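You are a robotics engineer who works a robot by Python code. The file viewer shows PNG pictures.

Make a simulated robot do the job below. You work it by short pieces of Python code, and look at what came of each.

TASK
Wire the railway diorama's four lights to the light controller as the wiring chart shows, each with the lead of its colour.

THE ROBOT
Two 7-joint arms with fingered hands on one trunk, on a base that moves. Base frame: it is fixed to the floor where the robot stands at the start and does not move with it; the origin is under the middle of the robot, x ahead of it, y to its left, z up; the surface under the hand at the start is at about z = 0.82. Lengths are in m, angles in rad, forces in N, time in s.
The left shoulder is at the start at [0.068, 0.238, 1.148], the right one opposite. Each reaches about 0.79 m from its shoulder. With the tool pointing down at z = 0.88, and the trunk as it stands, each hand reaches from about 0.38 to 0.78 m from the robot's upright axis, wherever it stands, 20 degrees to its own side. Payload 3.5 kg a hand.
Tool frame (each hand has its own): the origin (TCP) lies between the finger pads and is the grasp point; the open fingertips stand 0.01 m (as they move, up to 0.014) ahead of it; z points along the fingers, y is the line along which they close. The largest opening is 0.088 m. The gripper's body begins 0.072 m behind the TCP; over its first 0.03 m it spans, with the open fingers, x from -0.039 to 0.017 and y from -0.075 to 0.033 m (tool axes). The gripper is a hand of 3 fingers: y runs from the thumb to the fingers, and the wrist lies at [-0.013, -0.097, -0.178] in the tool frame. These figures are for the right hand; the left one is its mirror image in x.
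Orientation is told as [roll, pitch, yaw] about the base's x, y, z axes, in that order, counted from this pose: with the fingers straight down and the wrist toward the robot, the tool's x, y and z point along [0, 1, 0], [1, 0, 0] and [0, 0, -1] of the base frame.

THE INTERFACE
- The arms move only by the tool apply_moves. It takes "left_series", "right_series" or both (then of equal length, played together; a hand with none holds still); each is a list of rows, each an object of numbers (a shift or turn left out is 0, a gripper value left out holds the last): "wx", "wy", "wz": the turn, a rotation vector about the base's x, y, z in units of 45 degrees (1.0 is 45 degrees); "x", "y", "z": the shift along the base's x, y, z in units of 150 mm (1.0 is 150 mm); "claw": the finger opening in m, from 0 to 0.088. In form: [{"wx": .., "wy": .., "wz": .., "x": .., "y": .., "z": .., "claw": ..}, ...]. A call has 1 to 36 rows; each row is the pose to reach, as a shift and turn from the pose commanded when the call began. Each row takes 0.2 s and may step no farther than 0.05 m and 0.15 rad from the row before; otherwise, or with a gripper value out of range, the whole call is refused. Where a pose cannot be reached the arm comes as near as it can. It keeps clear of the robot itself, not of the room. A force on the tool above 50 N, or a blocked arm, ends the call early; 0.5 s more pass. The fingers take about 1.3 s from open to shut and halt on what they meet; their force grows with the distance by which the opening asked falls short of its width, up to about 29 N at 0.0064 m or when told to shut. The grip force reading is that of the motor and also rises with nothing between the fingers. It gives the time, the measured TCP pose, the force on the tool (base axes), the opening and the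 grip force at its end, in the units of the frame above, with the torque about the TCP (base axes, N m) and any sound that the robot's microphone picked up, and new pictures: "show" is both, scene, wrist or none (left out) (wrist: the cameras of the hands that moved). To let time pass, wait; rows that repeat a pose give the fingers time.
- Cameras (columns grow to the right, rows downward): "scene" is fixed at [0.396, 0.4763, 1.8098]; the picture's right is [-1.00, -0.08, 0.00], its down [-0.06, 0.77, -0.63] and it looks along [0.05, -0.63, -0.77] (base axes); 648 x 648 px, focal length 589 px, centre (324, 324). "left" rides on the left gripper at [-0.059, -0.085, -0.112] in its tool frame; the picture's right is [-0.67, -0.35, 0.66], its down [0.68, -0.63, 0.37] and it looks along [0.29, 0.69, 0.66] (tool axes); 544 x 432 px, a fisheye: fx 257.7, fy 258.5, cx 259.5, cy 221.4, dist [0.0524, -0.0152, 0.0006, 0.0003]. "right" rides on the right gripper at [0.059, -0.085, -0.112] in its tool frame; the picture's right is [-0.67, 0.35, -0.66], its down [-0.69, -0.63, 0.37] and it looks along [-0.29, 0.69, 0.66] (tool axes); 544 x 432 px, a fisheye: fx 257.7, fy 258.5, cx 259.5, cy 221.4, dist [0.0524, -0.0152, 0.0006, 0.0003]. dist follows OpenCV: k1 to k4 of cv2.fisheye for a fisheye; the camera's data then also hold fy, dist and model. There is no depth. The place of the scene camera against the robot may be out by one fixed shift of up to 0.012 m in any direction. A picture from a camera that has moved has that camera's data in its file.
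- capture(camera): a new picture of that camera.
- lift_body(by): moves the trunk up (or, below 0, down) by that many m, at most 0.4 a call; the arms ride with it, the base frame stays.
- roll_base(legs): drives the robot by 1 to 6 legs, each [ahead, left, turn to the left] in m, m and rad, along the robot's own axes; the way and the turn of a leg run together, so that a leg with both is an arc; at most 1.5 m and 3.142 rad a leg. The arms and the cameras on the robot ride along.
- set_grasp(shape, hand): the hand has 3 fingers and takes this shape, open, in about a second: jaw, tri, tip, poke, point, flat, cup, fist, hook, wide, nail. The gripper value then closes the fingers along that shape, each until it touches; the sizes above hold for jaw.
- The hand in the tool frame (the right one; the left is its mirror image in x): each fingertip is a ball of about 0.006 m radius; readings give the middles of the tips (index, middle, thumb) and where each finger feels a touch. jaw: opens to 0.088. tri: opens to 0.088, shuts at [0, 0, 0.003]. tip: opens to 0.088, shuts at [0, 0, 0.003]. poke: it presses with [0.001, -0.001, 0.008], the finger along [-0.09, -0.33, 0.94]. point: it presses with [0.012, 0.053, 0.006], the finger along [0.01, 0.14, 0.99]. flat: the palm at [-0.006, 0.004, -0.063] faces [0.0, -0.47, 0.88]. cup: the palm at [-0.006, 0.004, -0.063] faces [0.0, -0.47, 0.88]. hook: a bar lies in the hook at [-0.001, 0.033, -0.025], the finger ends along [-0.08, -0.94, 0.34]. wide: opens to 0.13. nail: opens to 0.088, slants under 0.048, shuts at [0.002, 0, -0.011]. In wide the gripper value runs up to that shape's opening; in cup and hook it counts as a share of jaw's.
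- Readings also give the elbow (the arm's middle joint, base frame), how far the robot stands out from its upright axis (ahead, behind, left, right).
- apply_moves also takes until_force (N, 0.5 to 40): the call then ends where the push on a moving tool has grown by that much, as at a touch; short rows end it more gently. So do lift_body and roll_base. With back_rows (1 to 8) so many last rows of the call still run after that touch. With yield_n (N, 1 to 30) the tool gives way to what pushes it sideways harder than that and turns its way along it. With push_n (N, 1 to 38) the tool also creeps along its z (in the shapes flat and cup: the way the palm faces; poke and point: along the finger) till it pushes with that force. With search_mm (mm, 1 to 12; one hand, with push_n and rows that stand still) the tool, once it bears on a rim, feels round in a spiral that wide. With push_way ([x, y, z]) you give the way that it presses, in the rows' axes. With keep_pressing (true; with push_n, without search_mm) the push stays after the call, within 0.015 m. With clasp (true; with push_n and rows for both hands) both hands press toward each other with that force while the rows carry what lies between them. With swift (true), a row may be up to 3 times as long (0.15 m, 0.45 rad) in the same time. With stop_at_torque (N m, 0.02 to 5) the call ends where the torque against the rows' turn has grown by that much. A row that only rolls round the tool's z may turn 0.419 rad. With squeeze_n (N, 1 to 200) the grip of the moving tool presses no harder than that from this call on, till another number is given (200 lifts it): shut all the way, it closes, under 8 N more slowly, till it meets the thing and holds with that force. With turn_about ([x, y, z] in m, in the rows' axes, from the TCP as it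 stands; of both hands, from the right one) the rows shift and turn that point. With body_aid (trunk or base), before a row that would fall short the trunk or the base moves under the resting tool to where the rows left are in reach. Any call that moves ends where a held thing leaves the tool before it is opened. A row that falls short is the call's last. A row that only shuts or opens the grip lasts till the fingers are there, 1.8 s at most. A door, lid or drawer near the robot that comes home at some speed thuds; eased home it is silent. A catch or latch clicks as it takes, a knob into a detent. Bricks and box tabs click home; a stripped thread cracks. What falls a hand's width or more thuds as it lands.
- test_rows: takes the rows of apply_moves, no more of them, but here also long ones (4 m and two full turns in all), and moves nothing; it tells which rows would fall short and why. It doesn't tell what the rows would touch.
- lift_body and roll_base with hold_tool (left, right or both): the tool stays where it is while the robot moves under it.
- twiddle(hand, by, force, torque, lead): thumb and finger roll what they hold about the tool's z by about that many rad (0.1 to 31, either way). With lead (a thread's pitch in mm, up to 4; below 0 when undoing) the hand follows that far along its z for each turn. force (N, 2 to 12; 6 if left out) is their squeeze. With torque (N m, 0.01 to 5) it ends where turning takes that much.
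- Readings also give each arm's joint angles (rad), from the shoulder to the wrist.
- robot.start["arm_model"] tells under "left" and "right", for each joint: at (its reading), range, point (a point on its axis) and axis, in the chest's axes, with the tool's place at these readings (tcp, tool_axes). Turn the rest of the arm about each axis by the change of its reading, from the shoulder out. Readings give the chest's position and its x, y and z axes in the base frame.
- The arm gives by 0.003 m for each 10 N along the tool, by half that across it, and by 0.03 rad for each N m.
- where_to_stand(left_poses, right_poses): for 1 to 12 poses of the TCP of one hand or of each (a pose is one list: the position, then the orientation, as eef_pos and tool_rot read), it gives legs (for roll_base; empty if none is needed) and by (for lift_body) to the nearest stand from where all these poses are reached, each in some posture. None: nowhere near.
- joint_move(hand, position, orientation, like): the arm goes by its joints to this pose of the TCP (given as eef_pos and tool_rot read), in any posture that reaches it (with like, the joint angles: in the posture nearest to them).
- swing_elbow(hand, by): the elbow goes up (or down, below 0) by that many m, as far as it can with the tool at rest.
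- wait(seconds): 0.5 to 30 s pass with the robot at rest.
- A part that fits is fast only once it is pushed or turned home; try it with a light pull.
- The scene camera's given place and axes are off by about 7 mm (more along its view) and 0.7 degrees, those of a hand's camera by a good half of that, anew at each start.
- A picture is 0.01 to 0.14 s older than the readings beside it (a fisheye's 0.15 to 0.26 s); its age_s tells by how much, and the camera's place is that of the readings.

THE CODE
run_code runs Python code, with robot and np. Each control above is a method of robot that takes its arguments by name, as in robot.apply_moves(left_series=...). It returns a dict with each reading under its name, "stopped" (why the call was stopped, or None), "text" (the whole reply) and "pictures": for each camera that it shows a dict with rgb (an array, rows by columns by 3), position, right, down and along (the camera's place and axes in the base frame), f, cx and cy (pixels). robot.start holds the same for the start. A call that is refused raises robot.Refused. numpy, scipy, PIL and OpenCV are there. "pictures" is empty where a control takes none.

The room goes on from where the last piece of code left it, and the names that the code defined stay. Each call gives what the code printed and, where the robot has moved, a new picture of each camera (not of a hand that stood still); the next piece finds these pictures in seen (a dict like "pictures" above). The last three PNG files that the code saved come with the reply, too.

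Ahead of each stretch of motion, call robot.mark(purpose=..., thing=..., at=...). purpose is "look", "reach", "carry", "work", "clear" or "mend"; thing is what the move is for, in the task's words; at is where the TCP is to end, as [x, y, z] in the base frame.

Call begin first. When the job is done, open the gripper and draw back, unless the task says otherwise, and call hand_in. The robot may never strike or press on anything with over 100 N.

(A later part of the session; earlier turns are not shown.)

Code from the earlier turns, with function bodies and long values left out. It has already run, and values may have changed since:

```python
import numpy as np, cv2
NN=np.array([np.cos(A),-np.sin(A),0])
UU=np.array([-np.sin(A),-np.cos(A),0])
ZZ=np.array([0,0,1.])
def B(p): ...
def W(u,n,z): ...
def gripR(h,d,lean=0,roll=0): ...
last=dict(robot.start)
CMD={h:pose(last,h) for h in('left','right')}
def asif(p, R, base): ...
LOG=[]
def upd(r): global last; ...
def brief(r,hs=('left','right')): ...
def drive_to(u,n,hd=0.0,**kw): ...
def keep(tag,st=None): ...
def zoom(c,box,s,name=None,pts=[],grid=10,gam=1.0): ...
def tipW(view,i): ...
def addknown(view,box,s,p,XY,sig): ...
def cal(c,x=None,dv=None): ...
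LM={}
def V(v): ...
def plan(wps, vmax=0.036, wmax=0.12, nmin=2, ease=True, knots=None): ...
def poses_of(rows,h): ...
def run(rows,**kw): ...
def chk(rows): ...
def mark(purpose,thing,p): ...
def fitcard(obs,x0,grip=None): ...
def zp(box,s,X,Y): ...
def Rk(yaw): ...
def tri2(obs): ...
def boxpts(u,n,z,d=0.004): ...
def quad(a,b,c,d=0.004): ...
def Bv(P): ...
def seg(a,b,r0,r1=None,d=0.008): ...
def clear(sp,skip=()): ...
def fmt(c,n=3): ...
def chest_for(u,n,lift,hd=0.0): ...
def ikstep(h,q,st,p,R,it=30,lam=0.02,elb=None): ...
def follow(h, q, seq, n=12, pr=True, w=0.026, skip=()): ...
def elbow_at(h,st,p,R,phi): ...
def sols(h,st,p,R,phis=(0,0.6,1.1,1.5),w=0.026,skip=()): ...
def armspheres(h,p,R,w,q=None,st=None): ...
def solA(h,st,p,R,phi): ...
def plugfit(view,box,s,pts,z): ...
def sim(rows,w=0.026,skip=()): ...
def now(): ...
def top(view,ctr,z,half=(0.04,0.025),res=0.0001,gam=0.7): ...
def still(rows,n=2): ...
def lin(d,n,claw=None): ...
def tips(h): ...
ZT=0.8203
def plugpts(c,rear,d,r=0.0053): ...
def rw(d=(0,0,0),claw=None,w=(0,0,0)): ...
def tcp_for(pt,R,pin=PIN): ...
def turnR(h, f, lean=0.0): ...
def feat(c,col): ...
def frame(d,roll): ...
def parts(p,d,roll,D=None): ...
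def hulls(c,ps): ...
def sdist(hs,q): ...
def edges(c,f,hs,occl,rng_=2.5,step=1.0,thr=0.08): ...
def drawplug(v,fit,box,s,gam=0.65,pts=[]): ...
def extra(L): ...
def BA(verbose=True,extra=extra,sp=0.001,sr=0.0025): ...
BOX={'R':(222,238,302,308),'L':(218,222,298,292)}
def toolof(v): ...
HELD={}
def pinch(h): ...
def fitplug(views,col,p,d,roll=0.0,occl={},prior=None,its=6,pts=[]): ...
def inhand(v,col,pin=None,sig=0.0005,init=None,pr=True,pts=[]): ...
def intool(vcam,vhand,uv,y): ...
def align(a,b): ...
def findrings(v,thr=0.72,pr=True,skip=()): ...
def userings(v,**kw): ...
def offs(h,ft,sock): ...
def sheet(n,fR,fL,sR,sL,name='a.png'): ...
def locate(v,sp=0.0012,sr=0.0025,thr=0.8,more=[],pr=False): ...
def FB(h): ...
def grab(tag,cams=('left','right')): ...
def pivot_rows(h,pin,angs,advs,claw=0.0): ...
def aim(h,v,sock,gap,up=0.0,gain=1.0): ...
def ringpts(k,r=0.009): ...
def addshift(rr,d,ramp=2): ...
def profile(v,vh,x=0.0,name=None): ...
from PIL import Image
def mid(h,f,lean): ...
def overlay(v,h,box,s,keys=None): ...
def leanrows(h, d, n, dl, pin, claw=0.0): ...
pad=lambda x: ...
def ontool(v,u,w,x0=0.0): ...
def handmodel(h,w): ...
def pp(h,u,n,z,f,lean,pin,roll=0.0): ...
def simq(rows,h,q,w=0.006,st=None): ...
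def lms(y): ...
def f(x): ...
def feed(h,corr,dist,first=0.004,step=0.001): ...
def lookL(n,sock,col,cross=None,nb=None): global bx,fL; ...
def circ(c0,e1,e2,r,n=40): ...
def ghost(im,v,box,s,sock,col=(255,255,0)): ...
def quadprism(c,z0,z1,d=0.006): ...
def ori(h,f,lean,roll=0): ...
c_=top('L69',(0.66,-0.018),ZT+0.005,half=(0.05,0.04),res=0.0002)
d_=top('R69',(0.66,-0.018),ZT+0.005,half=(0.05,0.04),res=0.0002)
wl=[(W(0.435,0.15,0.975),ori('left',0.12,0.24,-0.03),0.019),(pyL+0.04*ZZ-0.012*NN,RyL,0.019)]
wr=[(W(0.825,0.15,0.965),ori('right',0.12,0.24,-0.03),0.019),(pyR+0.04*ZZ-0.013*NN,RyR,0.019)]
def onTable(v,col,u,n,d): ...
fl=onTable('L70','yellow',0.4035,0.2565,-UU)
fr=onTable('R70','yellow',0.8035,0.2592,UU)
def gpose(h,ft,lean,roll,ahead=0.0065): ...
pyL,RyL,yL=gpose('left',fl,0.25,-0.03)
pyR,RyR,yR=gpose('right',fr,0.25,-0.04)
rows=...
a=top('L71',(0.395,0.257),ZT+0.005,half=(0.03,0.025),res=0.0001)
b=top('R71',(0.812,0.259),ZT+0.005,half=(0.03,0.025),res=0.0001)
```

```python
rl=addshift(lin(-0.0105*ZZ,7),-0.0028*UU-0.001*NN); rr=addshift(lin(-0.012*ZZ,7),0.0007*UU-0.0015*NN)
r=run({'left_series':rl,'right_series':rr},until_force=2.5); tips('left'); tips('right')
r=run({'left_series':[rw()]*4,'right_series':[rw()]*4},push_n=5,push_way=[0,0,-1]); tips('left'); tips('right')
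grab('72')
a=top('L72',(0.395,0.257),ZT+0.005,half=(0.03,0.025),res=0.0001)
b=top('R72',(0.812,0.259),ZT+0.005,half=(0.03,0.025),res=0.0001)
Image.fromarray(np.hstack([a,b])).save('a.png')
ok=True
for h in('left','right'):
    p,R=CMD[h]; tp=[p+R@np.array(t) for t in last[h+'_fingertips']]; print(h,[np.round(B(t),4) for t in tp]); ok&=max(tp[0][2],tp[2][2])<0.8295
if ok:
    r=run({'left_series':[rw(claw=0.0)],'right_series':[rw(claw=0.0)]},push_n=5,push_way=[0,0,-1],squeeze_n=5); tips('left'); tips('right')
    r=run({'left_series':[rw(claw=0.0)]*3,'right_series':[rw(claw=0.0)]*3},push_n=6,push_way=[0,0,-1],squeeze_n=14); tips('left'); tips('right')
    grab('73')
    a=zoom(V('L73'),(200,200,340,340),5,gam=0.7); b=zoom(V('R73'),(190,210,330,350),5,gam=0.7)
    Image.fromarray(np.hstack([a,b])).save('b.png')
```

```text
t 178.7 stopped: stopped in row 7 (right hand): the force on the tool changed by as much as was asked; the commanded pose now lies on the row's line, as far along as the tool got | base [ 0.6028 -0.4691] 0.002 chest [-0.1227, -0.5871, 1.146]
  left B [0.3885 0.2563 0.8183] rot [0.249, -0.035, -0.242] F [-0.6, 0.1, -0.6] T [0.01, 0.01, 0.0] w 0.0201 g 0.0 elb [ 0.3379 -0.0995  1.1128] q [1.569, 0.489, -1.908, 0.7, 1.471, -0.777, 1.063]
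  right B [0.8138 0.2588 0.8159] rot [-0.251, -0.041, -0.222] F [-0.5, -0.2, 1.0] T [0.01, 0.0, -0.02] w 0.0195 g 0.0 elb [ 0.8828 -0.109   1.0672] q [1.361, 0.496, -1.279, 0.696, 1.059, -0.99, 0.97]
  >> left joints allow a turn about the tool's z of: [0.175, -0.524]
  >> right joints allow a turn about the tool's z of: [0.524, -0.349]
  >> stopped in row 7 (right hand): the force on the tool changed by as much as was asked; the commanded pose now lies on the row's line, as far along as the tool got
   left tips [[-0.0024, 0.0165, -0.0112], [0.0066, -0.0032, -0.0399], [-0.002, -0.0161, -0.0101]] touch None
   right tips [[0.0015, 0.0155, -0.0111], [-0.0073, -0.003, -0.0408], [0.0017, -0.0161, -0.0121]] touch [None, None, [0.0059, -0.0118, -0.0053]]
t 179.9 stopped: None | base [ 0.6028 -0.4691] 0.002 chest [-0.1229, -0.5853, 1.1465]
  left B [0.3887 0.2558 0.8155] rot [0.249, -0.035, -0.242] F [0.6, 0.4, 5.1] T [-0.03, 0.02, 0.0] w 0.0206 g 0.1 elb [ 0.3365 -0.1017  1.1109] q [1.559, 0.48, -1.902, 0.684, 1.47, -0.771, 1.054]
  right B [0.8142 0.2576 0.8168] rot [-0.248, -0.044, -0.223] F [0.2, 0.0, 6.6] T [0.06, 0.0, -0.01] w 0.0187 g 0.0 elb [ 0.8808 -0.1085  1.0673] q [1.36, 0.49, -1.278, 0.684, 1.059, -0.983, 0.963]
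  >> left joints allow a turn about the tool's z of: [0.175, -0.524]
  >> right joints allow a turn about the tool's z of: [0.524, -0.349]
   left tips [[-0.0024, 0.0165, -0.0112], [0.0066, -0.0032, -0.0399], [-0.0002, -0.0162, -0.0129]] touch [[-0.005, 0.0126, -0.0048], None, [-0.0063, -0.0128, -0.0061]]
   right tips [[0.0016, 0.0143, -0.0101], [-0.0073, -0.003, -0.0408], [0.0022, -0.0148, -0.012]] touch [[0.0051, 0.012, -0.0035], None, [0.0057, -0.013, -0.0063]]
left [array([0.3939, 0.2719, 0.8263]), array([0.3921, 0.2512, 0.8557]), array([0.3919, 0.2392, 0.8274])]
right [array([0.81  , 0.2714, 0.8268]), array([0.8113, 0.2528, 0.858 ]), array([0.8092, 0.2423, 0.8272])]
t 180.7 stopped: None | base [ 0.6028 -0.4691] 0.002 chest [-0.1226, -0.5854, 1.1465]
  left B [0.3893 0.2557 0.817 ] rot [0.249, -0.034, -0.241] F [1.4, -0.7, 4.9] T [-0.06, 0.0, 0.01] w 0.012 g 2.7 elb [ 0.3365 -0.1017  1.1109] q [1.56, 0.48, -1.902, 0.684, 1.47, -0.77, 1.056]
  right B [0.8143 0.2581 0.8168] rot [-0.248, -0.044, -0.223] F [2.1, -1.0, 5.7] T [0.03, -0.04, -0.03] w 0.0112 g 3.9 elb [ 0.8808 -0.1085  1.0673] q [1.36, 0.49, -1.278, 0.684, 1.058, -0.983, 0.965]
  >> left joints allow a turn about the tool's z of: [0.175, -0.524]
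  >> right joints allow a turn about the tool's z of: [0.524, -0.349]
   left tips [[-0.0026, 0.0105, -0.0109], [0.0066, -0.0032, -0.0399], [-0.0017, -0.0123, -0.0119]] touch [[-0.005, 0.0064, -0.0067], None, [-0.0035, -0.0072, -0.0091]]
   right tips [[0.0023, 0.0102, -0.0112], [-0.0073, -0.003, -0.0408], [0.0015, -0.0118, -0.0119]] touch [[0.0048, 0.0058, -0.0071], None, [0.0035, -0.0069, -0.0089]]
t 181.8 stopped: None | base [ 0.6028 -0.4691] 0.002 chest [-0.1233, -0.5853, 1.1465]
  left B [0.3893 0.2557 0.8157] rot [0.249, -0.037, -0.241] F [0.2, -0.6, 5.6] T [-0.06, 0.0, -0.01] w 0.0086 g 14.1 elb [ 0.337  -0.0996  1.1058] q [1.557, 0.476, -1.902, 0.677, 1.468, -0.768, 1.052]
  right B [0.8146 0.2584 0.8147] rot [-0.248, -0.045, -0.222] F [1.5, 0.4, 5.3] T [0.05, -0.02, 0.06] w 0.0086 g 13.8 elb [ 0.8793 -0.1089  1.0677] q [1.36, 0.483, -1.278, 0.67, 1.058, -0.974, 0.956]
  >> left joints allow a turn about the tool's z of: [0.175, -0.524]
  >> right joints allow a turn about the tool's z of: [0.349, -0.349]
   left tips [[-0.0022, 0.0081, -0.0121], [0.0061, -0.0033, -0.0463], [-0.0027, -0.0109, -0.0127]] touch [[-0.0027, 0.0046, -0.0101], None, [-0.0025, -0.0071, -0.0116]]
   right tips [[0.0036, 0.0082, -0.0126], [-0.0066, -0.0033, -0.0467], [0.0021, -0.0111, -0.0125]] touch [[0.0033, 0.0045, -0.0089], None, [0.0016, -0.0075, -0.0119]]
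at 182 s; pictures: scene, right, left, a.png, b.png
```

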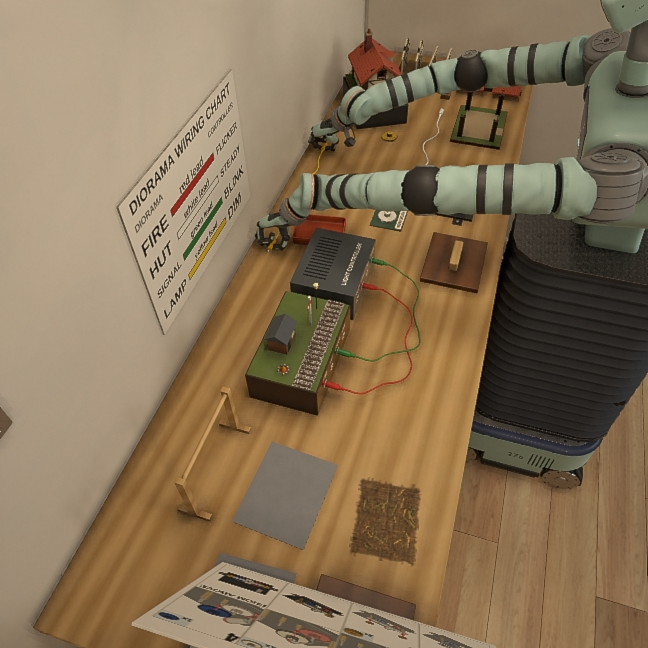

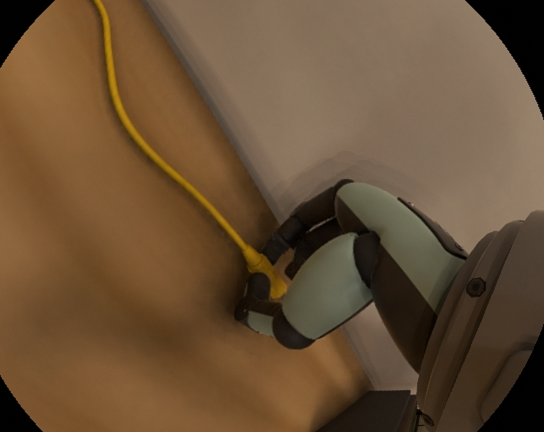

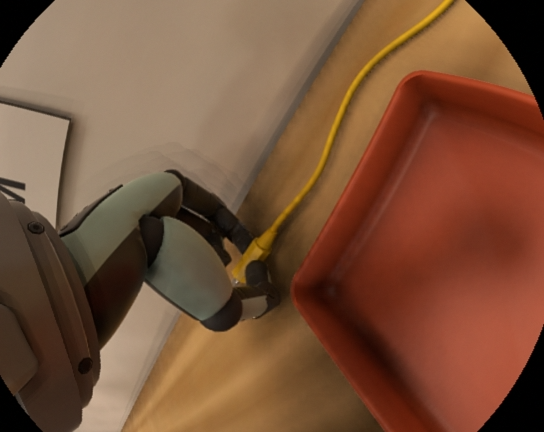

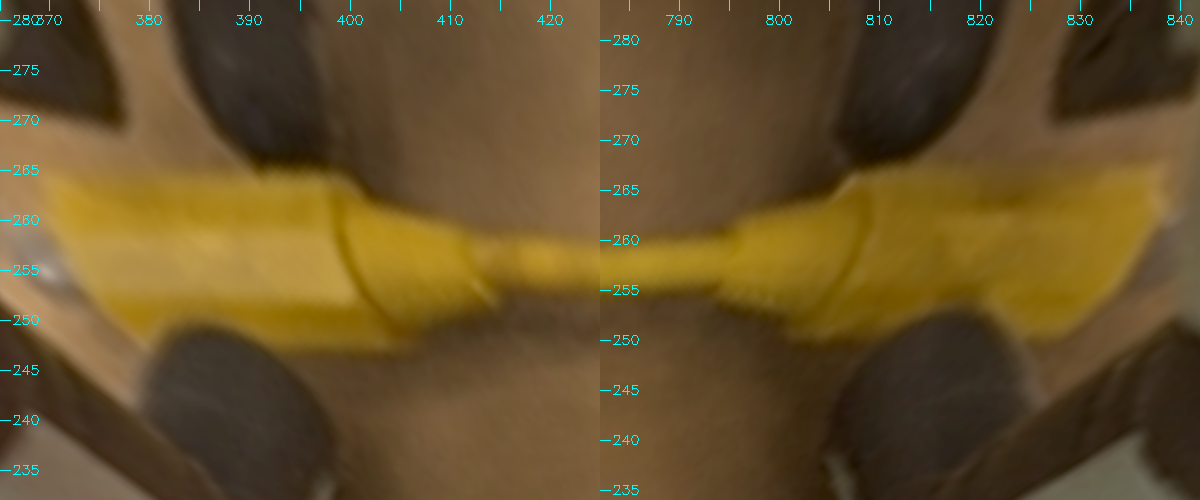

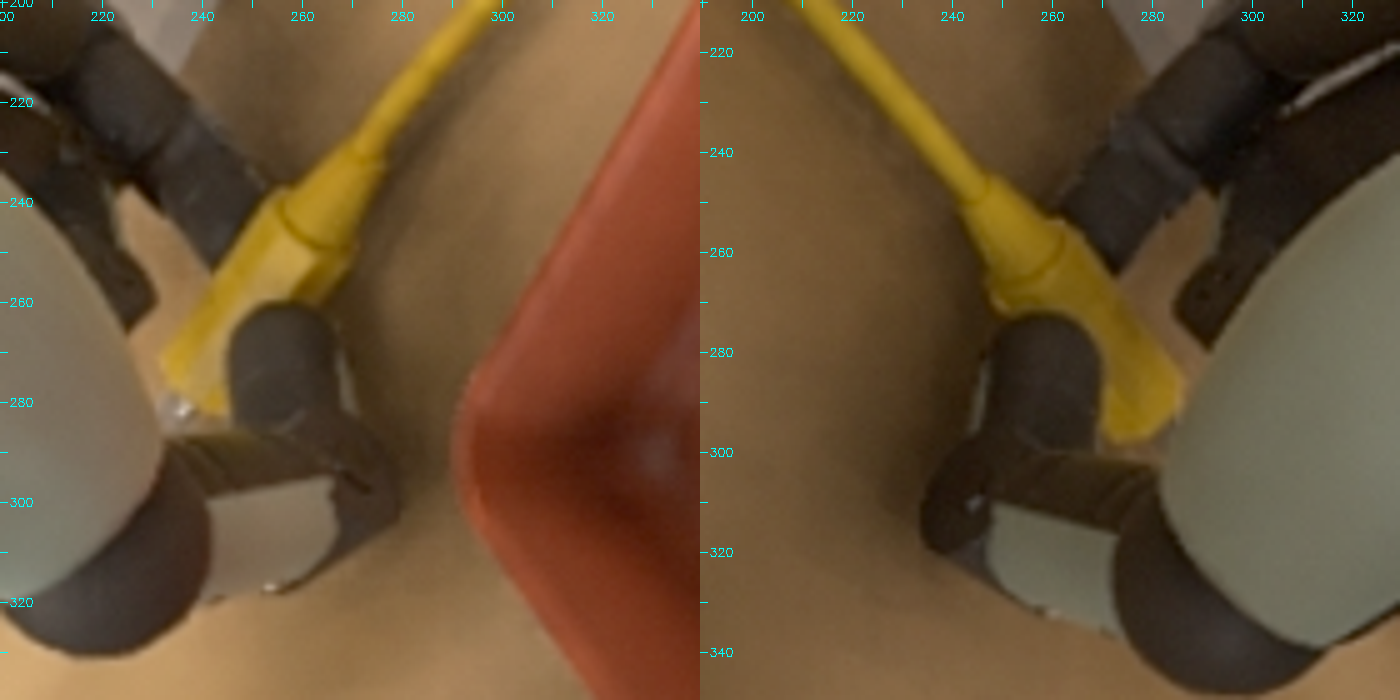

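```python
mark('carry','yellow lead',LM['c3']-0.03*NN)
rr=[rw(ZZ*z,0) for z in(0.006,0.014,0.024,0.036,0.045)]
r=run({'left_series':rr,'right_series':rr},squeeze_n=14); tips('left'); tips('right')
grab('74')
fL=inhand('L74','yellow',pinch('left'),init=(np.array([-0.010,-0.001,-0.012]),np.array([0.97,0.0,0.22])))
fR=inhand('R74','yellow',pinch('right'),init=(np.array([0.009,-0.001,-0.012]),np.array([-0.97,0.0,0.22])))
Image.fromarray(np.hstack([drawplug('R74',fR,BOX['R'],8),drawplug('L74',fL,BOX['L'],8)])).save('a.png')
```

```text
t 183.4 stopped: None | base [ 0.6028 -0.4691] 0.002 chest [-0.1208, -0.5869, 1.1457]
  left B [0.3884 0.2556 0.8582] rot [0.248, -0.032, -0.24] F [0.0, 1.1, -0.6] T [0.0, -0.03, 0.01] w 0.0072 g 6.1 elb [ 0.318  -0.097   1.1435] q [1.642, 0.572, -1.881, 0.834, 1.475, -0.853, 1.105]
  right B [0.8156 0.26   0.8577] rot [-0.25, -0.042, -0.221] F [-0.2, 0.3, 0.1] T [-0.04, -0.03, 0.0] w 0.0077 g 6.0 elb [ 0.9021 -0.1076  1.0889] q [1.395, 0.572, -1.237, 0.826, 1.1, -1.108, 1.005]
  >> left joints allow a turn about the tool's z of: [0.524, -0.698]
  >> right joints allow a turn about the tool's z of: [0.524, -0.524]
   left tips [[-0.0031, 0.0089, -0.0094], [0.0075, -0.0026, -0.0487], [-0.0021, -0.0118, -0.0119]] touch [[-0.0033, 0.0054, -0.0113], None, [-0.0018, -0.0072, -0.0118]]
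   right tips [[0.0026, 0.0078, -0.0106], [-0.0072, -0.0008, -0.0489], [0.0028, -0.0122, -0.0119]] touch [[0.0031, 0.0046, -0.012], None, [0.0024, -0.0062, -0.0116]]
L74 rear [-13.2  -1.5 -13.7] dir [0.973 0.016 0.23 ] tip [20.1 -1.  -5.8] roll -0.07 rms 0.74 n 115 | B dir [-1.     0.023  0.017] B tip [0.3704 0.2544 0.8687]
R74 rear [  9.3  -1.3 -12.4] dir [-0.979 -0.044  0.197] tip [-24.1  -2.8  -5.6] roll 0.15 rms 0.77 n 100 | B dir [ 0.998 -0.035  0.049] B tip [0.8376 0.2569 0.869 ]
at 183 s; pictures: scene, right, left, a.png
```

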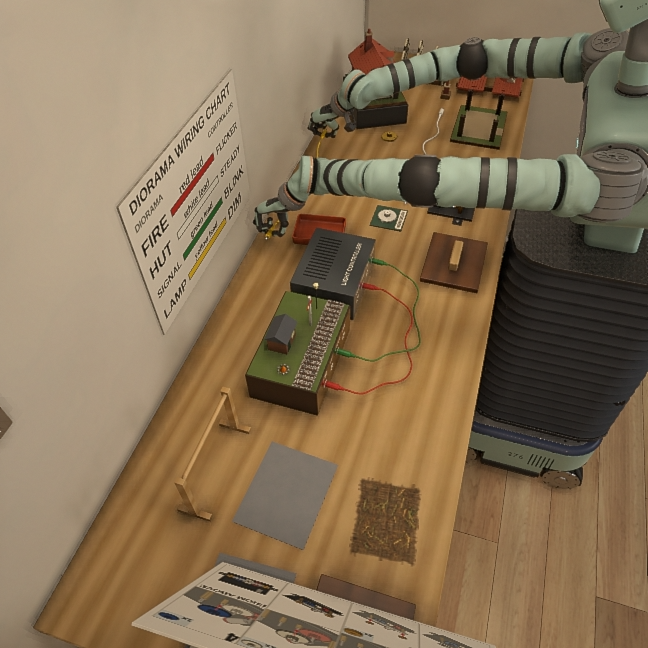

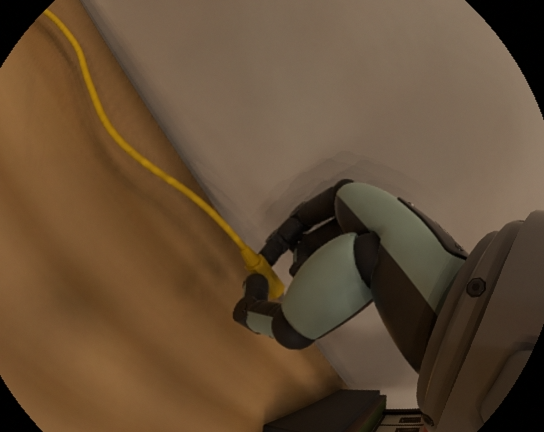

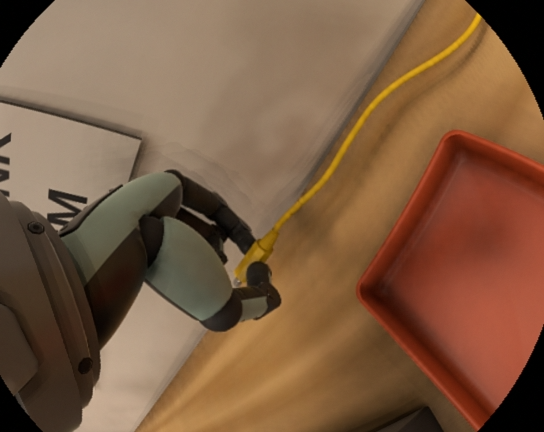

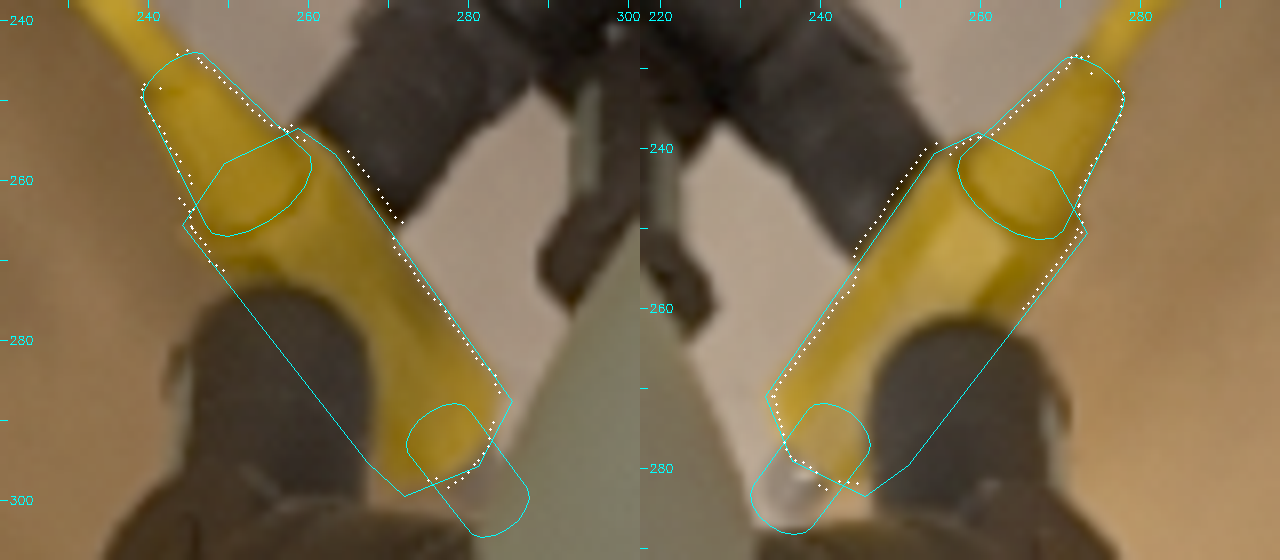

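```python
PLy=[-0.0025,-0.001,-0.0115]; PRy=[0.0028,-0.001,-0.0115]
wl=[pp('left',0.396,0.238,0.95,0.0,0.45,PLy),pp('left',0.398,0.14,1.0,0.02,0.55,PLy),pp('left',0.40,-0.03,0.985,0.12,0.55,PLy)]
wr=[pp('right',0.809,0.24,0.95,0.0,0.45,PRy),pp('right',0.808,0.14,1.0,0.02,0.55,PRy),pp('right',0.806,-0.03,0.985,0.12,0.55,PRy)]
rows=plan({'left':wl,'right':wr},vmax=0.03); chk(rows)
ql=simq(rows,'left',last['left_joint angles']); qr=simq(rows,'right',last['right_joint angles'])
st0={k:last[k] for k in('chest axes','chest position')}; st1=dict(st0); sh=(0.246-0.603)*UU; st1['chest position']=np.array(st0['chest position'])+sh
u4=B(LM['d4'])[0]; u3=B(LM['c3'])[0]
wl2=[pp('left',0.06,-0.075,0.925,0.35,0.45,PLy),pp('left',0.11,-0.085,0.895,0.7,0.33,PLy),pp('left',u4,-0.052,0.878,1,0.25,PLy,0.1)]
wr2=[pp('right',0.432,-0.07,0.925,0.35,0.45,PRy),pp('right',0.383,-0.08,0.895,0.7,0.33,PRy),pp('right',u3,-0.052,0.878,1,0.25,PRy,0.05)]
for h,q,w_,w2 in (('left',ql,wl,wl2),('right',qr,wr,wr2)):
    a,b,_=w_[-1]
    follow(h,q,[(a,b,st0),(a+sh,b,st1)]+[(p,R,st1) for p,R,_ in w2],w=0.007)
```

```text
13 rows: ['every row is in reach']
left q [ 2.21  1.03 -2.13  2.38  1.41 -1.61  2.03] q6 range [-1.61 -0.91] err 0.0000 elb [ 0.235 -0.169  1.317] path palm/wall 17 end fing/ctl 82 palm/ctl 118 fing/press 145
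right q [ 1.51  1.14 -1.35  2.4   1.58 -2.22  1.97] q6 range [-2.22 -1.16] err 0.0000 elb [ 1.034 -0.164  1.178] path palm/wall 13 end fing/gearbox 85 palm/gearbox 127 cam/gearbox 133
  left [ 0.035 -0.027  0.977] q [ 2.21  1.03 -2.13  2.38  1.41 -1.61  2.03] err 0.000 0.000 elb [-0.12 -0.17  1.32] | path fing/signal 52 | end fing/signal 65 fing/dio 78 palm/signal 84
  left [ 0.054 -0.07   0.916] q [ 1.99  1.12 -2.17  2.51  0.88 -1.45  1.92] err 0.014 0.034 elb [-0.16 -0.17  1.27] | path fing/dio 56 | end fing/dio 59 palm/dio 87 fing/signal 103
  left [ 0.108 -0.079  0.885] q [ 1.93  1.13 -2.22  2.44  0.43 -0.81  1.45] err 0.013 0.000 elb [-0.17 -0.17  1.25] | path fing/dio 60 | end fing/dio 67 palm/dio 84 palm/table 107
  left [ 0.154 -0.047  0.867] q [ 2.1   0.84 -2.37  2.1   0.36 -0.13  1.07] err 0.000 0.000 elb [-0.08 -0.13  1.28] | path fing/dio 42 | end fing/dio 42 palm/dio 49 fing/ctl 58
  right [ 0.457 -0.027  0.977] q [ 1.51  1.14 -1.35  2.4   1.58 -2.22  1.97] err 0.000 0.000 elb [ 0.68 -0.16  1.18] | path fing/gearbox 85 | end fing/ctl 89 palm/ctl 119 fing/press 145
  right [ 0.438 -0.065  0.916] q [ 1.21  1.24 -1.31  2.51  1.06 -1.77  1.54] err 0.012 0.035 elb [ 0.72 -0.2   1.13] | path fing/ctl 56 | end fing/ctl 57 fing/press 79 palm/ctl 86
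  right [ 0.385 -0.074  0.885] q [ 1.16  1.27 -1.33  2.45  0.91 -1.06  0.82] err 0.012 0.000 elb [ 0.72 -0.21  1.13] | path fing/press 49 | end fing/press 49 fing/ctl 63 palm/ctl 81
  right [ 0.339 -0.046  0.868] q [ 1.39  1.12 -1.51  2.13  1.44 -0.72 -0.07] err 0.000 0.000 elb [ 0.68 -0.17  1.14] | path fing/ctl 42 | end fing/ctl 42 palm/ctl 51 fing/press 60
at 183 s; pictures: scene
```

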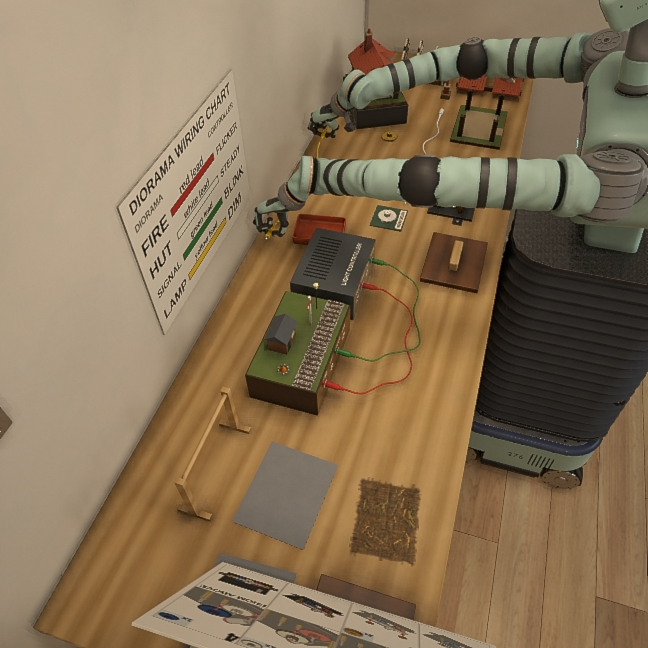

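```python
def ss(u,n):
    s=dict(st0); s['chest position']=np.array(st0['chest position'])+(u-0.603)*UU+(n+0.469)*NN; return s
for ub,nb in ((0.246,-0.53),(0.246,-0.58),(0.29,-0.53),(0.29,-0.58)):
    print('base',ub,nb); st1=ss(ub,nb); sh=st1['chest position']-np.array(st0['chest position'])
    for h,w2,pin,u_ in (('left',wl2,PLy,0.40),('right',wr2,PRy,0.806)):
        q=last[h+'_joint angles']; w_=(wl if h=='left' else wr)
        e=pp(h,u_,-0.03-(nb+0.469)*0.0+0.0,0.985,0.12,0.55,pin)
        e=(e[0]-(sh@NN)*NN*0.6,e[1],None)
        seq=[(*CMD[h],st0)]+[(p,R,st0) for p,R,_ in w_[:2]]+[(e[0],e[1],st0),(e[0]+sh,e[1],st1)]+[(p,R,st1) for p,R,_ in w2]
        fin=pp(h,u4 if h=='left' else u3,-0.012,0.8594,1,0.25,pin,0.1 if h=='left' else 0.05)
        q=follow(h,q,seq[:-2],w=0.007,pr=False,n=6); follow(h,q,seq[-3:]+[(fin[0],fin[1],st1)],w=0.007,n=6)
```

```text
base 0.246 -0.53
  left [ 0.108 -0.079  0.885] q [ 1.89  1.12 -2.13  2.23  0.58 -0.62  1.2 ] err 0.000 0.000 elb [-0.17 -0.22  1.24] | path fing/dio 60 | end fing/dio 67 palm/dio 84 palm/table 107
  left [ 0.154 -0.047  0.867] q [ 2.12  0.73 -2.44  1.85  0.58  0.11  0.79] err 0.000 0.000 elb [-0.05 -0.19  1.29] | path fing/dio 42 | end fing/dio 42 palm/dio 49 fing/ctl 58
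  left [ 0.154 -0.007  0.849] q [ 2.07  0.63 -2.48  1.64  0.54  0.26  0.79] err 0.000 0.000 elb [-0.03 -0.17  1.26] | path fing/dio 2 | end fing/dio 2 palm/dio 5 fing/ctl 36
  right [ 0.385 -0.074  0.885] q [ 1.21  1.21 -1.3   2.22  1.04 -0.95  0.61] err 0.000 0.000 elb [ 0.71 -0.26  1.12] | path fing/press 49 | end fing/press 49 fing/ctl 63 palm/ctl 81
  right [ 0.339 -0.046  0.868] q [ 1.38  1.04 -1.44  1.88  1.7  -0.75 -0.36] err 0.000 0.000 elb [ 0.66 -0.21  1.13] | path fing/ctl 42 | end fing/ctl 42 palm/ctl 51 fing/press 60
  right [ 0.339 -0.006  0.849] q [ 1.36  0.95 -1.42  1.67  1.83 -0.77 -0.55] err 0.000 0.000 elb [ 0.65 -0.2   1.12] | path fing/ctl 2 | end fing/ctl 2 palm/ctl 7 flange/ctl 40
base 0.246 -0.58
  left [ 0.108 -0.079  0.885] q [ 1.89  1.07 -2.1   2.03  0.72 -0.47  0.99] err 0.000 0.000 elb [-0.15 -0.26  1.24] | path fing/dio 60 | end fing/dio 67 palm/dio 84 palm/table 107
  left [ 0.154 -0.047  0.867] q [ 2.14  0.58 -2.57  1.62  0.68  0.36  0.68] err 0.003 0.006 elb [-0.01 -0.23  1.28] | path fing/dio 42 | end fing/dio 42 palm/dio 49 fing/ctl 58
  left [ 0.154 -0.007  0.849] q [ 2.04  0.51 -2.57  1.38  0.51  0.48  0.8 ] err 0.005 0.006 elb [-0.   -0.21  1.25] | path fing/dio 2 | end fing/dio 2 palm/dio 5 fing/ctl 36
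  right [ 0.385 -0.074  0.885] q [ 1.24  1.14 -1.28  2.03  1.17 -0.89  0.42] err 0.000 0.000 elb [ 0.7  -0.29  1.12] | path fing/press 49 | end fing/press 49 fing/ctl 63 palm/ctl 81
  right [ 0.339 -0.046  0.868] q [ 1.35  0.94 -1.35  1.65  1.88 -0.85 -0.55] err 0.000 0.000 elb [ 0.64 -0.25  1.12] | path fing/ctl 42 | end fing/ctl 42 palm/ctl 51 fing/press 60
  right [ 0.339 -0.006  0.849] q [ 1.33  0.83 -1.31  1.41  1.98 -0.9  -0.72] err 0.000 0.000 elb [ 0.62 -0.24  1.1 ] | path fing/ctl 2 | end fing/ctl 2 palm/ctl 7 flange/ctl 40
base 0.29 -0.53
  left [ 0.108 -0.079  0.885] q [ 1.9   1.25 -2.2   2.23  0.53 -0.5   1.08] err 0.000 0.000 elb [-0.15 -0.25  1.25] | path fing/dio 60 | end fing/dio 67 palm/dio 84 palm/table 107
  left [ 0.154 -0.047  0.867] q [ 2.12  0.83 -2.5   1.87  0.49  0.17  0.75] err 0.000 0.000 elb [-0.04 -0.2   1.29] | path fing/dio 42 | end fing/dio 42 palm/dio 49 fing/ctl 58
  left [ 0.154 -0.007  0.849] q [ 2.05  0.74 -2.51  1.67  0.46  0.3   0.74] err 0.000 0.000 elb [-0.02 -0.18  1.26] | path fing/dio 2 | end fing/dio 2 palm/dio 5 fing/ctl 36
  right [ 0.385 -0.074  0.885] q [ 1.24  1.06 -1.3   2.2   1.03 -1.08  0.73] err 0.000 0.000 elb [ 0.72 -0.23  1.11] | path fing/press 49 | end fing/press 49 fing/ctl 63 palm/ctl 81
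  right [ 0.339 -0.046  0.868] q [ 1.4   0.91 -1.43  1.84  1.62 -0.79 -0.21] err 0.000 0.000 elb [ 0.68 -0.19  1.12] | path fing/ctl 42 | end fing/ctl 42 palm/ctl 51 fing/press 60
  right [ 0.339 -0.006  0.849] q [ 1.38  0.83 -1.41  1.63  1.74 -0.79 -0.42] err 0.000 0.000 elb [ 0.66 -0.19  1.11] | path fing/ctl 2 | end fing/ctl 2 palm/ctl 7 flange/ctl 40
base 0.29 -0.58
  left [ 0.108 -0.079  0.885] q [ 1.9   1.17 -2.18  2.04  0.69 -0.36  0.89] err 0.000 0.000 elb [-0.14 -0.29  1.25] | path fing/dio 60 | end fing/dio 67 palm/dio 84 palm/table 107
  left [ 0.154 -0.047  0.867] q [ 2.12  0.7  -2.57  1.64  0.55  0.39  0.68] err 0.011 0.021 elb [-0.   -0.23  1.28] | path fing/dio 42 | end fing/dio 42 palm/dio 49 fing/ctl 58
  left [ 0.154 -0.007  0.849] q [ 2.02  0.62 -2.57  1.41  0.42  0.51  0.77] err 0.007 0.003 elb [ 0.01 -0.22  1.25] | path fing/dio 2 | end fing/dio 2 palm/dio 5 fing/ctl 36
  right [ 0.385 -0.074  0.885] q [ 1.27  1.01 -1.28  2.    1.13 -0.99  0.54] err 0.000 0.000 elb [ 0.71 -0.27  1.11] | path fing/press 49 | end fing/press 49 fing/ctl 63 palm/ctl 81
  right [ 0.339 -0.046  0.868] q [ 1.38  0.83 -1.35  1.61  1.79 -0.87 -0.43] err 0.000 0.000 elb [ 0.66 -0.24  1.11] | path fing/ctl 42 | end fing/ctl 42 palm/ctl 51 fing/press 60
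  right [ 0.339 -0.006  0.849] q [ 1.35  0.72 -1.31  1.37  1.91 -0.9  -0.62] err 0.000 0.000 elb [ 0.63 -0.23  1.09] | path fing/ctl 2 | end fing/ctl 2 palm/ctl 7 flange/ctl 40
at 183 s; pictures: none, as the robot has not moved
```

```python
r=upd(robot.swing_elbow(hand='left',by=-0.05)); LOG.append(r['text']); brief(r,['left']); tips('left')
ub,nb=0.246,-0.53
st1=ss(ub,nb); sh=st1['chest position']-np.array(st0['chest position'])
wl[-1]=pp('left',0.40,0.02,0.99,0.12,0.55,PLy); wr[-1]=pp('right',0.806,0.02,0.99,0.12,0.55,PRy)
rows=plan({'left':wl,'right':wr},vmax=0.03); chk(rows)
ql=simq(rows,'left',last['left_joint angles']); qr=simq(rows,'right',last['right_joint angles'])
for h,q,w_,w2,pin in (('left',ql,wl,wl2,PLy),('right',qr,wr,wr2,PRy)):
    a,b,_=w_[-1]; fin=pp(h,u4 if h=='left' else u3,-0.012,0.8594,1,0.3,pin,0.1 if h=='left' else 0.05)
    follow(h,q,[(a,b,st0),(a+sh,b,st1)]+[(p,R,st1) for p,R,_ in w2]+[(fin[0],fin[1],st1)],w=0.007)
```

```text
t 184.6 stopped: None | base [ 0.6028 -0.4691] 0.002 chest [-0.1208, -0.5869, 1.1457]
  left B [0.3884 0.2551 0.8577] rot [0.248, -0.032, -0.24] F [0.2, 0.6, -0.7] T [-0.02, 0.01, 0.04] w 0.0075 g 6.4 elb [ 0.3015 -0.1051  1.1006] q [1.44, 0.583, -1.351, 0.838, 1.175, -1.082, 1.031]
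   left tips [[-0.0025, 0.0074, -0.0118], [0.0075, -0.0026, -0.0487], [-0.0017, -0.0123, -0.0128]] touch [[-0.0031, 0.0046, -0.0111], None, [-0.0024, -0.0065, -0.0124]]
11 rows: ['every row is in reach']
left q [ 1.62  1.11 -1.44  2.2   1.47 -1.99  1.77] q6 range [-1.99 -1.14] err 0.0000 elb [ 0.182 -0.157  1.197] path palm/wall 17 end fing/ctl 83 palm/ctl 121 fing/tray 151
right q [ 1.48  1.11 -1.28  2.21  1.49 -2.1   1.75] q6 range [-2.1  -1.17] err 0.0000 elb [ 1.029 -0.158  1.17 ] path palm/wall 13 end fing/gearbox 108 cam/gearbox 138 palm/gearbox 153
  left [ 0.035 -0.038  0.982] q [ 1.62  1.11 -1.44  2.2   1.47 -1.99  1.77] err 0.000 0.000 elb [-0.18 -0.22  1.2 ] | path fing/lamp 48 | end fing/signal 76 fing/dio 86 palm/signal 95
  left [ 0.054 -0.07   0.916] q [ 1.37  1.2  -1.42  2.34  1.04 -1.55  1.41] err 0.000 0.000 elb [-0.21 -0.25  1.15] | path fing/dio 59 | end fing/dio 59 palm/dio 87 fing/signal 103
  left [ 0.108 -0.079  0.885] q [ 1.34  1.21 -1.46  2.24  0.98 -0.9   0.7 ] err 0.000 0.000 elb [-0.22 -0.25  1.15] | path fing/dio 60 | end fing/dio 67 palm/dio 84 palm/table 107
  left [ 0.154 -0.047  0.867] q [ 1.54  1.   -1.62  1.87  1.7  -0.68 -0.31] err 0.000 0.000 elb [-0.16 -0.2   1.16] | path fing/dio 42 | end fing/dio 42 palm/dio 49 fing/ctl 58
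  left [ 0.154 -0.006  0.849] q [ 1.49  0.93 -1.6   1.7   1.75 -0.65 -0.47] err 0.000 0.000 elb [-0.14 -0.19  1.14] | path fing/dio 3 | end fing/dio 3 palm/dio 8 fing/ctl 36
  right [ 0.457 -0.038  0.982] q [ 1.48  1.11 -1.28  2.21  1.49 -2.1   1.75] err 0.000 0.000 elb [ 0.67 -0.22  1.17] | path fing/gearbox 94 | end fing/ctl 96 palm/ctl 126 fing/press 147
  right [ 0.438 -0.065  0.916] q [ 1.23  1.19 -1.25  2.33  1.06 -1.61  1.34] err 0.000 0.000 elb [ 0.71 -0.25  1.13] | path fing/ctl 57 | end fing/ctl 57 fing/press 79 palm/ctl 86
  right [ 0.385 -0.074  0.885] q [ 1.19  1.21 -1.28  2.22  1.05 -0.96  0.6 ] err 0.000 0.000 elb [ 0.71 -0.26  1.12] | path fing/press 49 | end fing/press 49 fing/ctl 63 palm/ctl 81
  right [ 0.339 -0.046  0.868] q [ 1.36  1.03 -1.41  1.88  1.7  -0.78 -0.35] err 0.000 0.000 elb [ 0.67 -0.22  1.13] | path fing/ctl 42 | end fing/ctl 42 palm/ctl 51 fing/press 60
  right [ 0.339 -0.006  0.849] q [ 1.33  0.96 -1.39  1.71  1.73 -0.75 -0.51] err 0.000 0.000 elb [ 0.65 -0.21  1.11] | path fing/ctl 3 | end fing/ctl 3 palm/ctl 9 flange/ctl 42
at 185 s; pictures: scene
```

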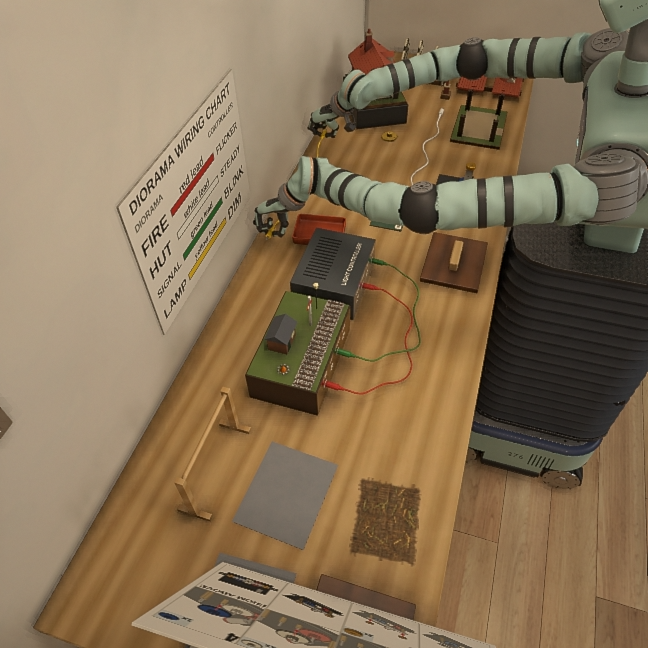

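```python
wl[-1]=pp('left',0.40,0.005,1.0,0.12,0.55,PLy); wr[-1]=pp('right',0.806,0.005,1.0,0.12,0.55,PRy)
wl[1]=pp('left',0.398,0.14,1.005,0.02,0.55,PLy); wr[1]=pp('right',0.808,0.14,1.005,0.02,0.55,PRy)
rows=plan({'left':wl,'right':wr},vmax=0.028)
if chk(rows):
    r=run(rows); tips('left'); tips('right'); now(); grab('75')
    fL=inhand('L75','yellow',pinch('left'),init=HELD['left']); fR=inhand('R75','yellow',pinch('right'),init=HELD['right'])
```

```text
13 rows: ['every row is in reach']
t 188.4 stopped: None | base [ 0.6028 -0.4691] 0.002 chest [-0.1237, -0.5847, 1.1469]
  left B [0.3916 0.0081 0.9916] rot [0.547, 0.004, -0.424] F [-0.3, -0.7, 0.1] T [-0.04, 0.01, 0.0] w 0.006 g 6.4 elb [ 0.1803 -0.1647  1.2054] q [1.635, 1.129, -1.426, 2.258, 1.527, -2.033, 1.808]
  right B [0.8128 0.0061 0.992 ] rot [-0.545, 0.006, -0.047] F [0.4, 0.7, -0.5] T [-0.02, 0.01, -0.02] w 0.0063 g 6.2 elb [ 1.0294 -0.1654  1.1842] q [1.532, 1.131, -1.307, 2.269, 1.557, -2.128, 1.815]
  >> left joints allow a turn about the tool's z of: [2.269, -0.698]
  >> right joints allow a turn about the tool's z of: [0.698, -2.269]
   left tips [[-0.0027, 0.0076, -0.0099], [0.0075, -0.0026, -0.0487], [-0.0027, -0.0114, -0.0113]] touch [[-0.0026, 0.005, -0.0097], None, [-0.0024, -0.0078, -0.011]]
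   right tips [[0.003, 0.008, -0.0102], [-0.0072, -0.0008, -0.0489], [0.0039, -0.0119, -0.0119]] touch [[0.0022, 0.0045, -0.0105], None, [0.004, -0.0071, -0.0107]]
left fing/ctl 94 palm/ctl 131 fing/tray 165
right fing/gearbox 109 cam/gearbox 150 palm/gearbox 155
L75 rear [-15.1  -1.1 -12.2] dir [ 0.979 -0.068  0.192] tip [18.4 -3.4 -5.7] roll 0.03 rms 0.81 n 118 | B dir [-0.931  0.113  0.346] B tip [0.3785 0.0072 1.006 ]
R75 rear [ 10.7  -1.  -13.1] dir [-0.953 -0.045  0.301] tip [-21.8  -2.5  -2.8] roll -0.18 rms 0.82 n 107 | B dir [0.962 0.135 0.237] B tip [0.8301 0.0069 1.0057]
at 189 s; pictures: scene, right, left
```

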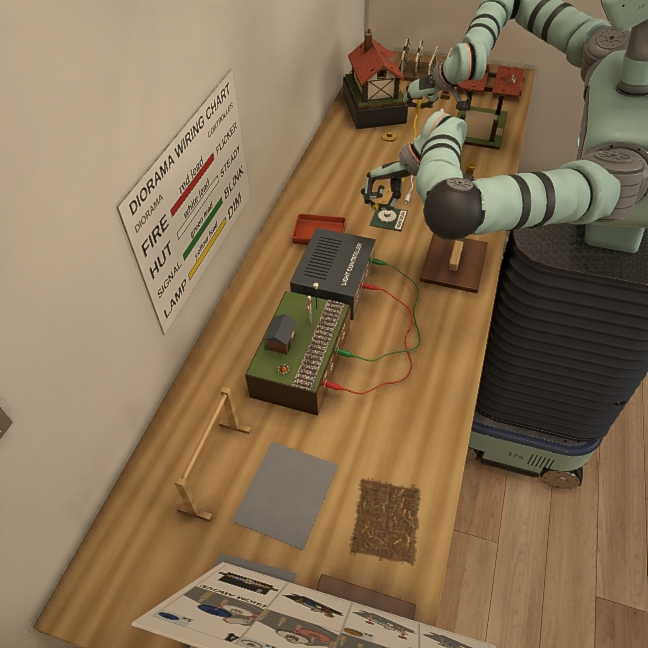

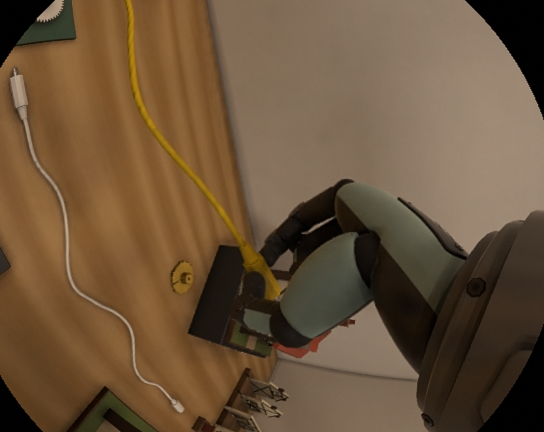

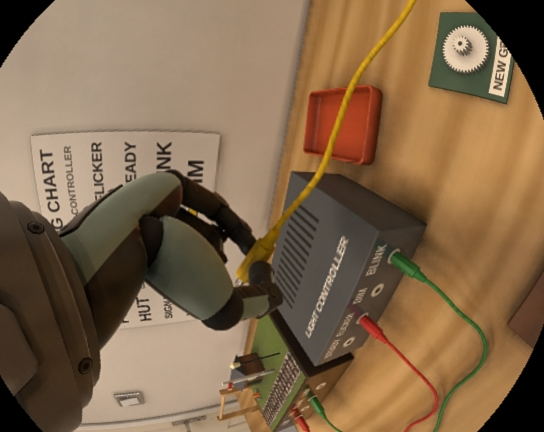

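```python
keep('76')
r=drive_to(0.246,-0.53); LOG.append(r['text']); brief(r); tips('left'); tips('right'); now()
grab('77')
for v in ('L77','R77'): locate(v,sp=0.003,sr=0.004,pr=True)
rows=plan({'left':wl2,'right':wr2},vmax=0.022,wmax=0.11); chk(rows); sim(rows,0.006)
```

```text
t 191.5 stopped: None | base [ 0.2372 -0.5322] 0.009 chest [-0.1008, -0.2168, 1.1463]
  left B [ 0.0247 -0.0546  0.9914] rot [0.549, -0.001, -0.422] F [-0.1, -0.9, -0.8] T [0.04, 0.02, 0.02] w 0.006 g 6.1 elb [-0.1894 -0.2313  1.2091] q [1.635, 1.129, -1.426, 2.257, 1.525, -2.032, 1.806]
  right B [ 0.4459 -0.0536  0.992 ] rot [-0.546, 0.006, -0.042] F [0.4, 0.0, 0.0] T [0.0, 0.02, -0.01] w 0.0063 g 6.3 elb [ 0.6631 -0.2257  1.1858] q [1.532, 1.131, -1.307, 2.269, 1.555, -2.128, 1.815]
   left tips [[-0.0027, 0.0076, -0.0099], [0.0075, -0.0026, -0.0487], [-0.0027, -0.0114, -0.0113]] touch [[-0.0031, 0.0048, -0.0103], None, [-0.0032, -0.0066, -0.0113]]
   right tips [[0.003, 0.008, -0.0102], [-0.0072, -0.0008, -0.0489], [0.0029, -0.0126, -0.0119]] touch [[0.0027, 0.0043, -0.0108], None, [0.0039, -0.0066, -0.01]]
left fing/signal 97 fing/dio 101 palm/signal 117
right fing/ctl 107 palm/ctl 139 fing/press 149
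L77 d1 score 0.75 du 0.0 dz 0.5 [357.7 202.9]
L77 d2 score 0.95 du 0.0 dz -0.0 [369.7 165.3]
L77 d3 score 0.78 du 0.0 dz -0.0 [380.8 124.9]
L77 d4 score 0.95 du 0.0 dz -0.3 [390.8  83.5]
L77 ['d2', 'd4'] dv [-0.7  1.4 -0.4 -0.5  0.4  1.1] res [ 0.1  0.  -0.1 -0. ]
R77 c1 score 0.89 du 0.0 dz 0.2 [112.5  34.6]
R77 c3 score 0.87 du 0.0 dz -0.3 [129.9 116.9]
R77 ['c1', 'c3'] dv [ 0.7  2.7  0.2 -1.6  0.3  3.7] res [-0.2  0.   0.2 -0.1]
14 rows: ['every row is in reach']
left q [ 1.56  0.97 -1.64  1.84  1.72 -0.67 -0.32] err 0.0000 elb [-0.158 -0.203  1.165] path fing/dio 42 end fing/dio 42 palm/dio 49 fing/ctl 58
right q [ 1.39  1.06 -1.46  1.87  1.74 -0.73 -0.41] err 0.0000 elb [ 0.66  -0.22   1.137] path fing/ctl 42 end fing/ctl 42 palm/ctl 51 fing/press 60
at 192 s; pictures: scene, right, left
```

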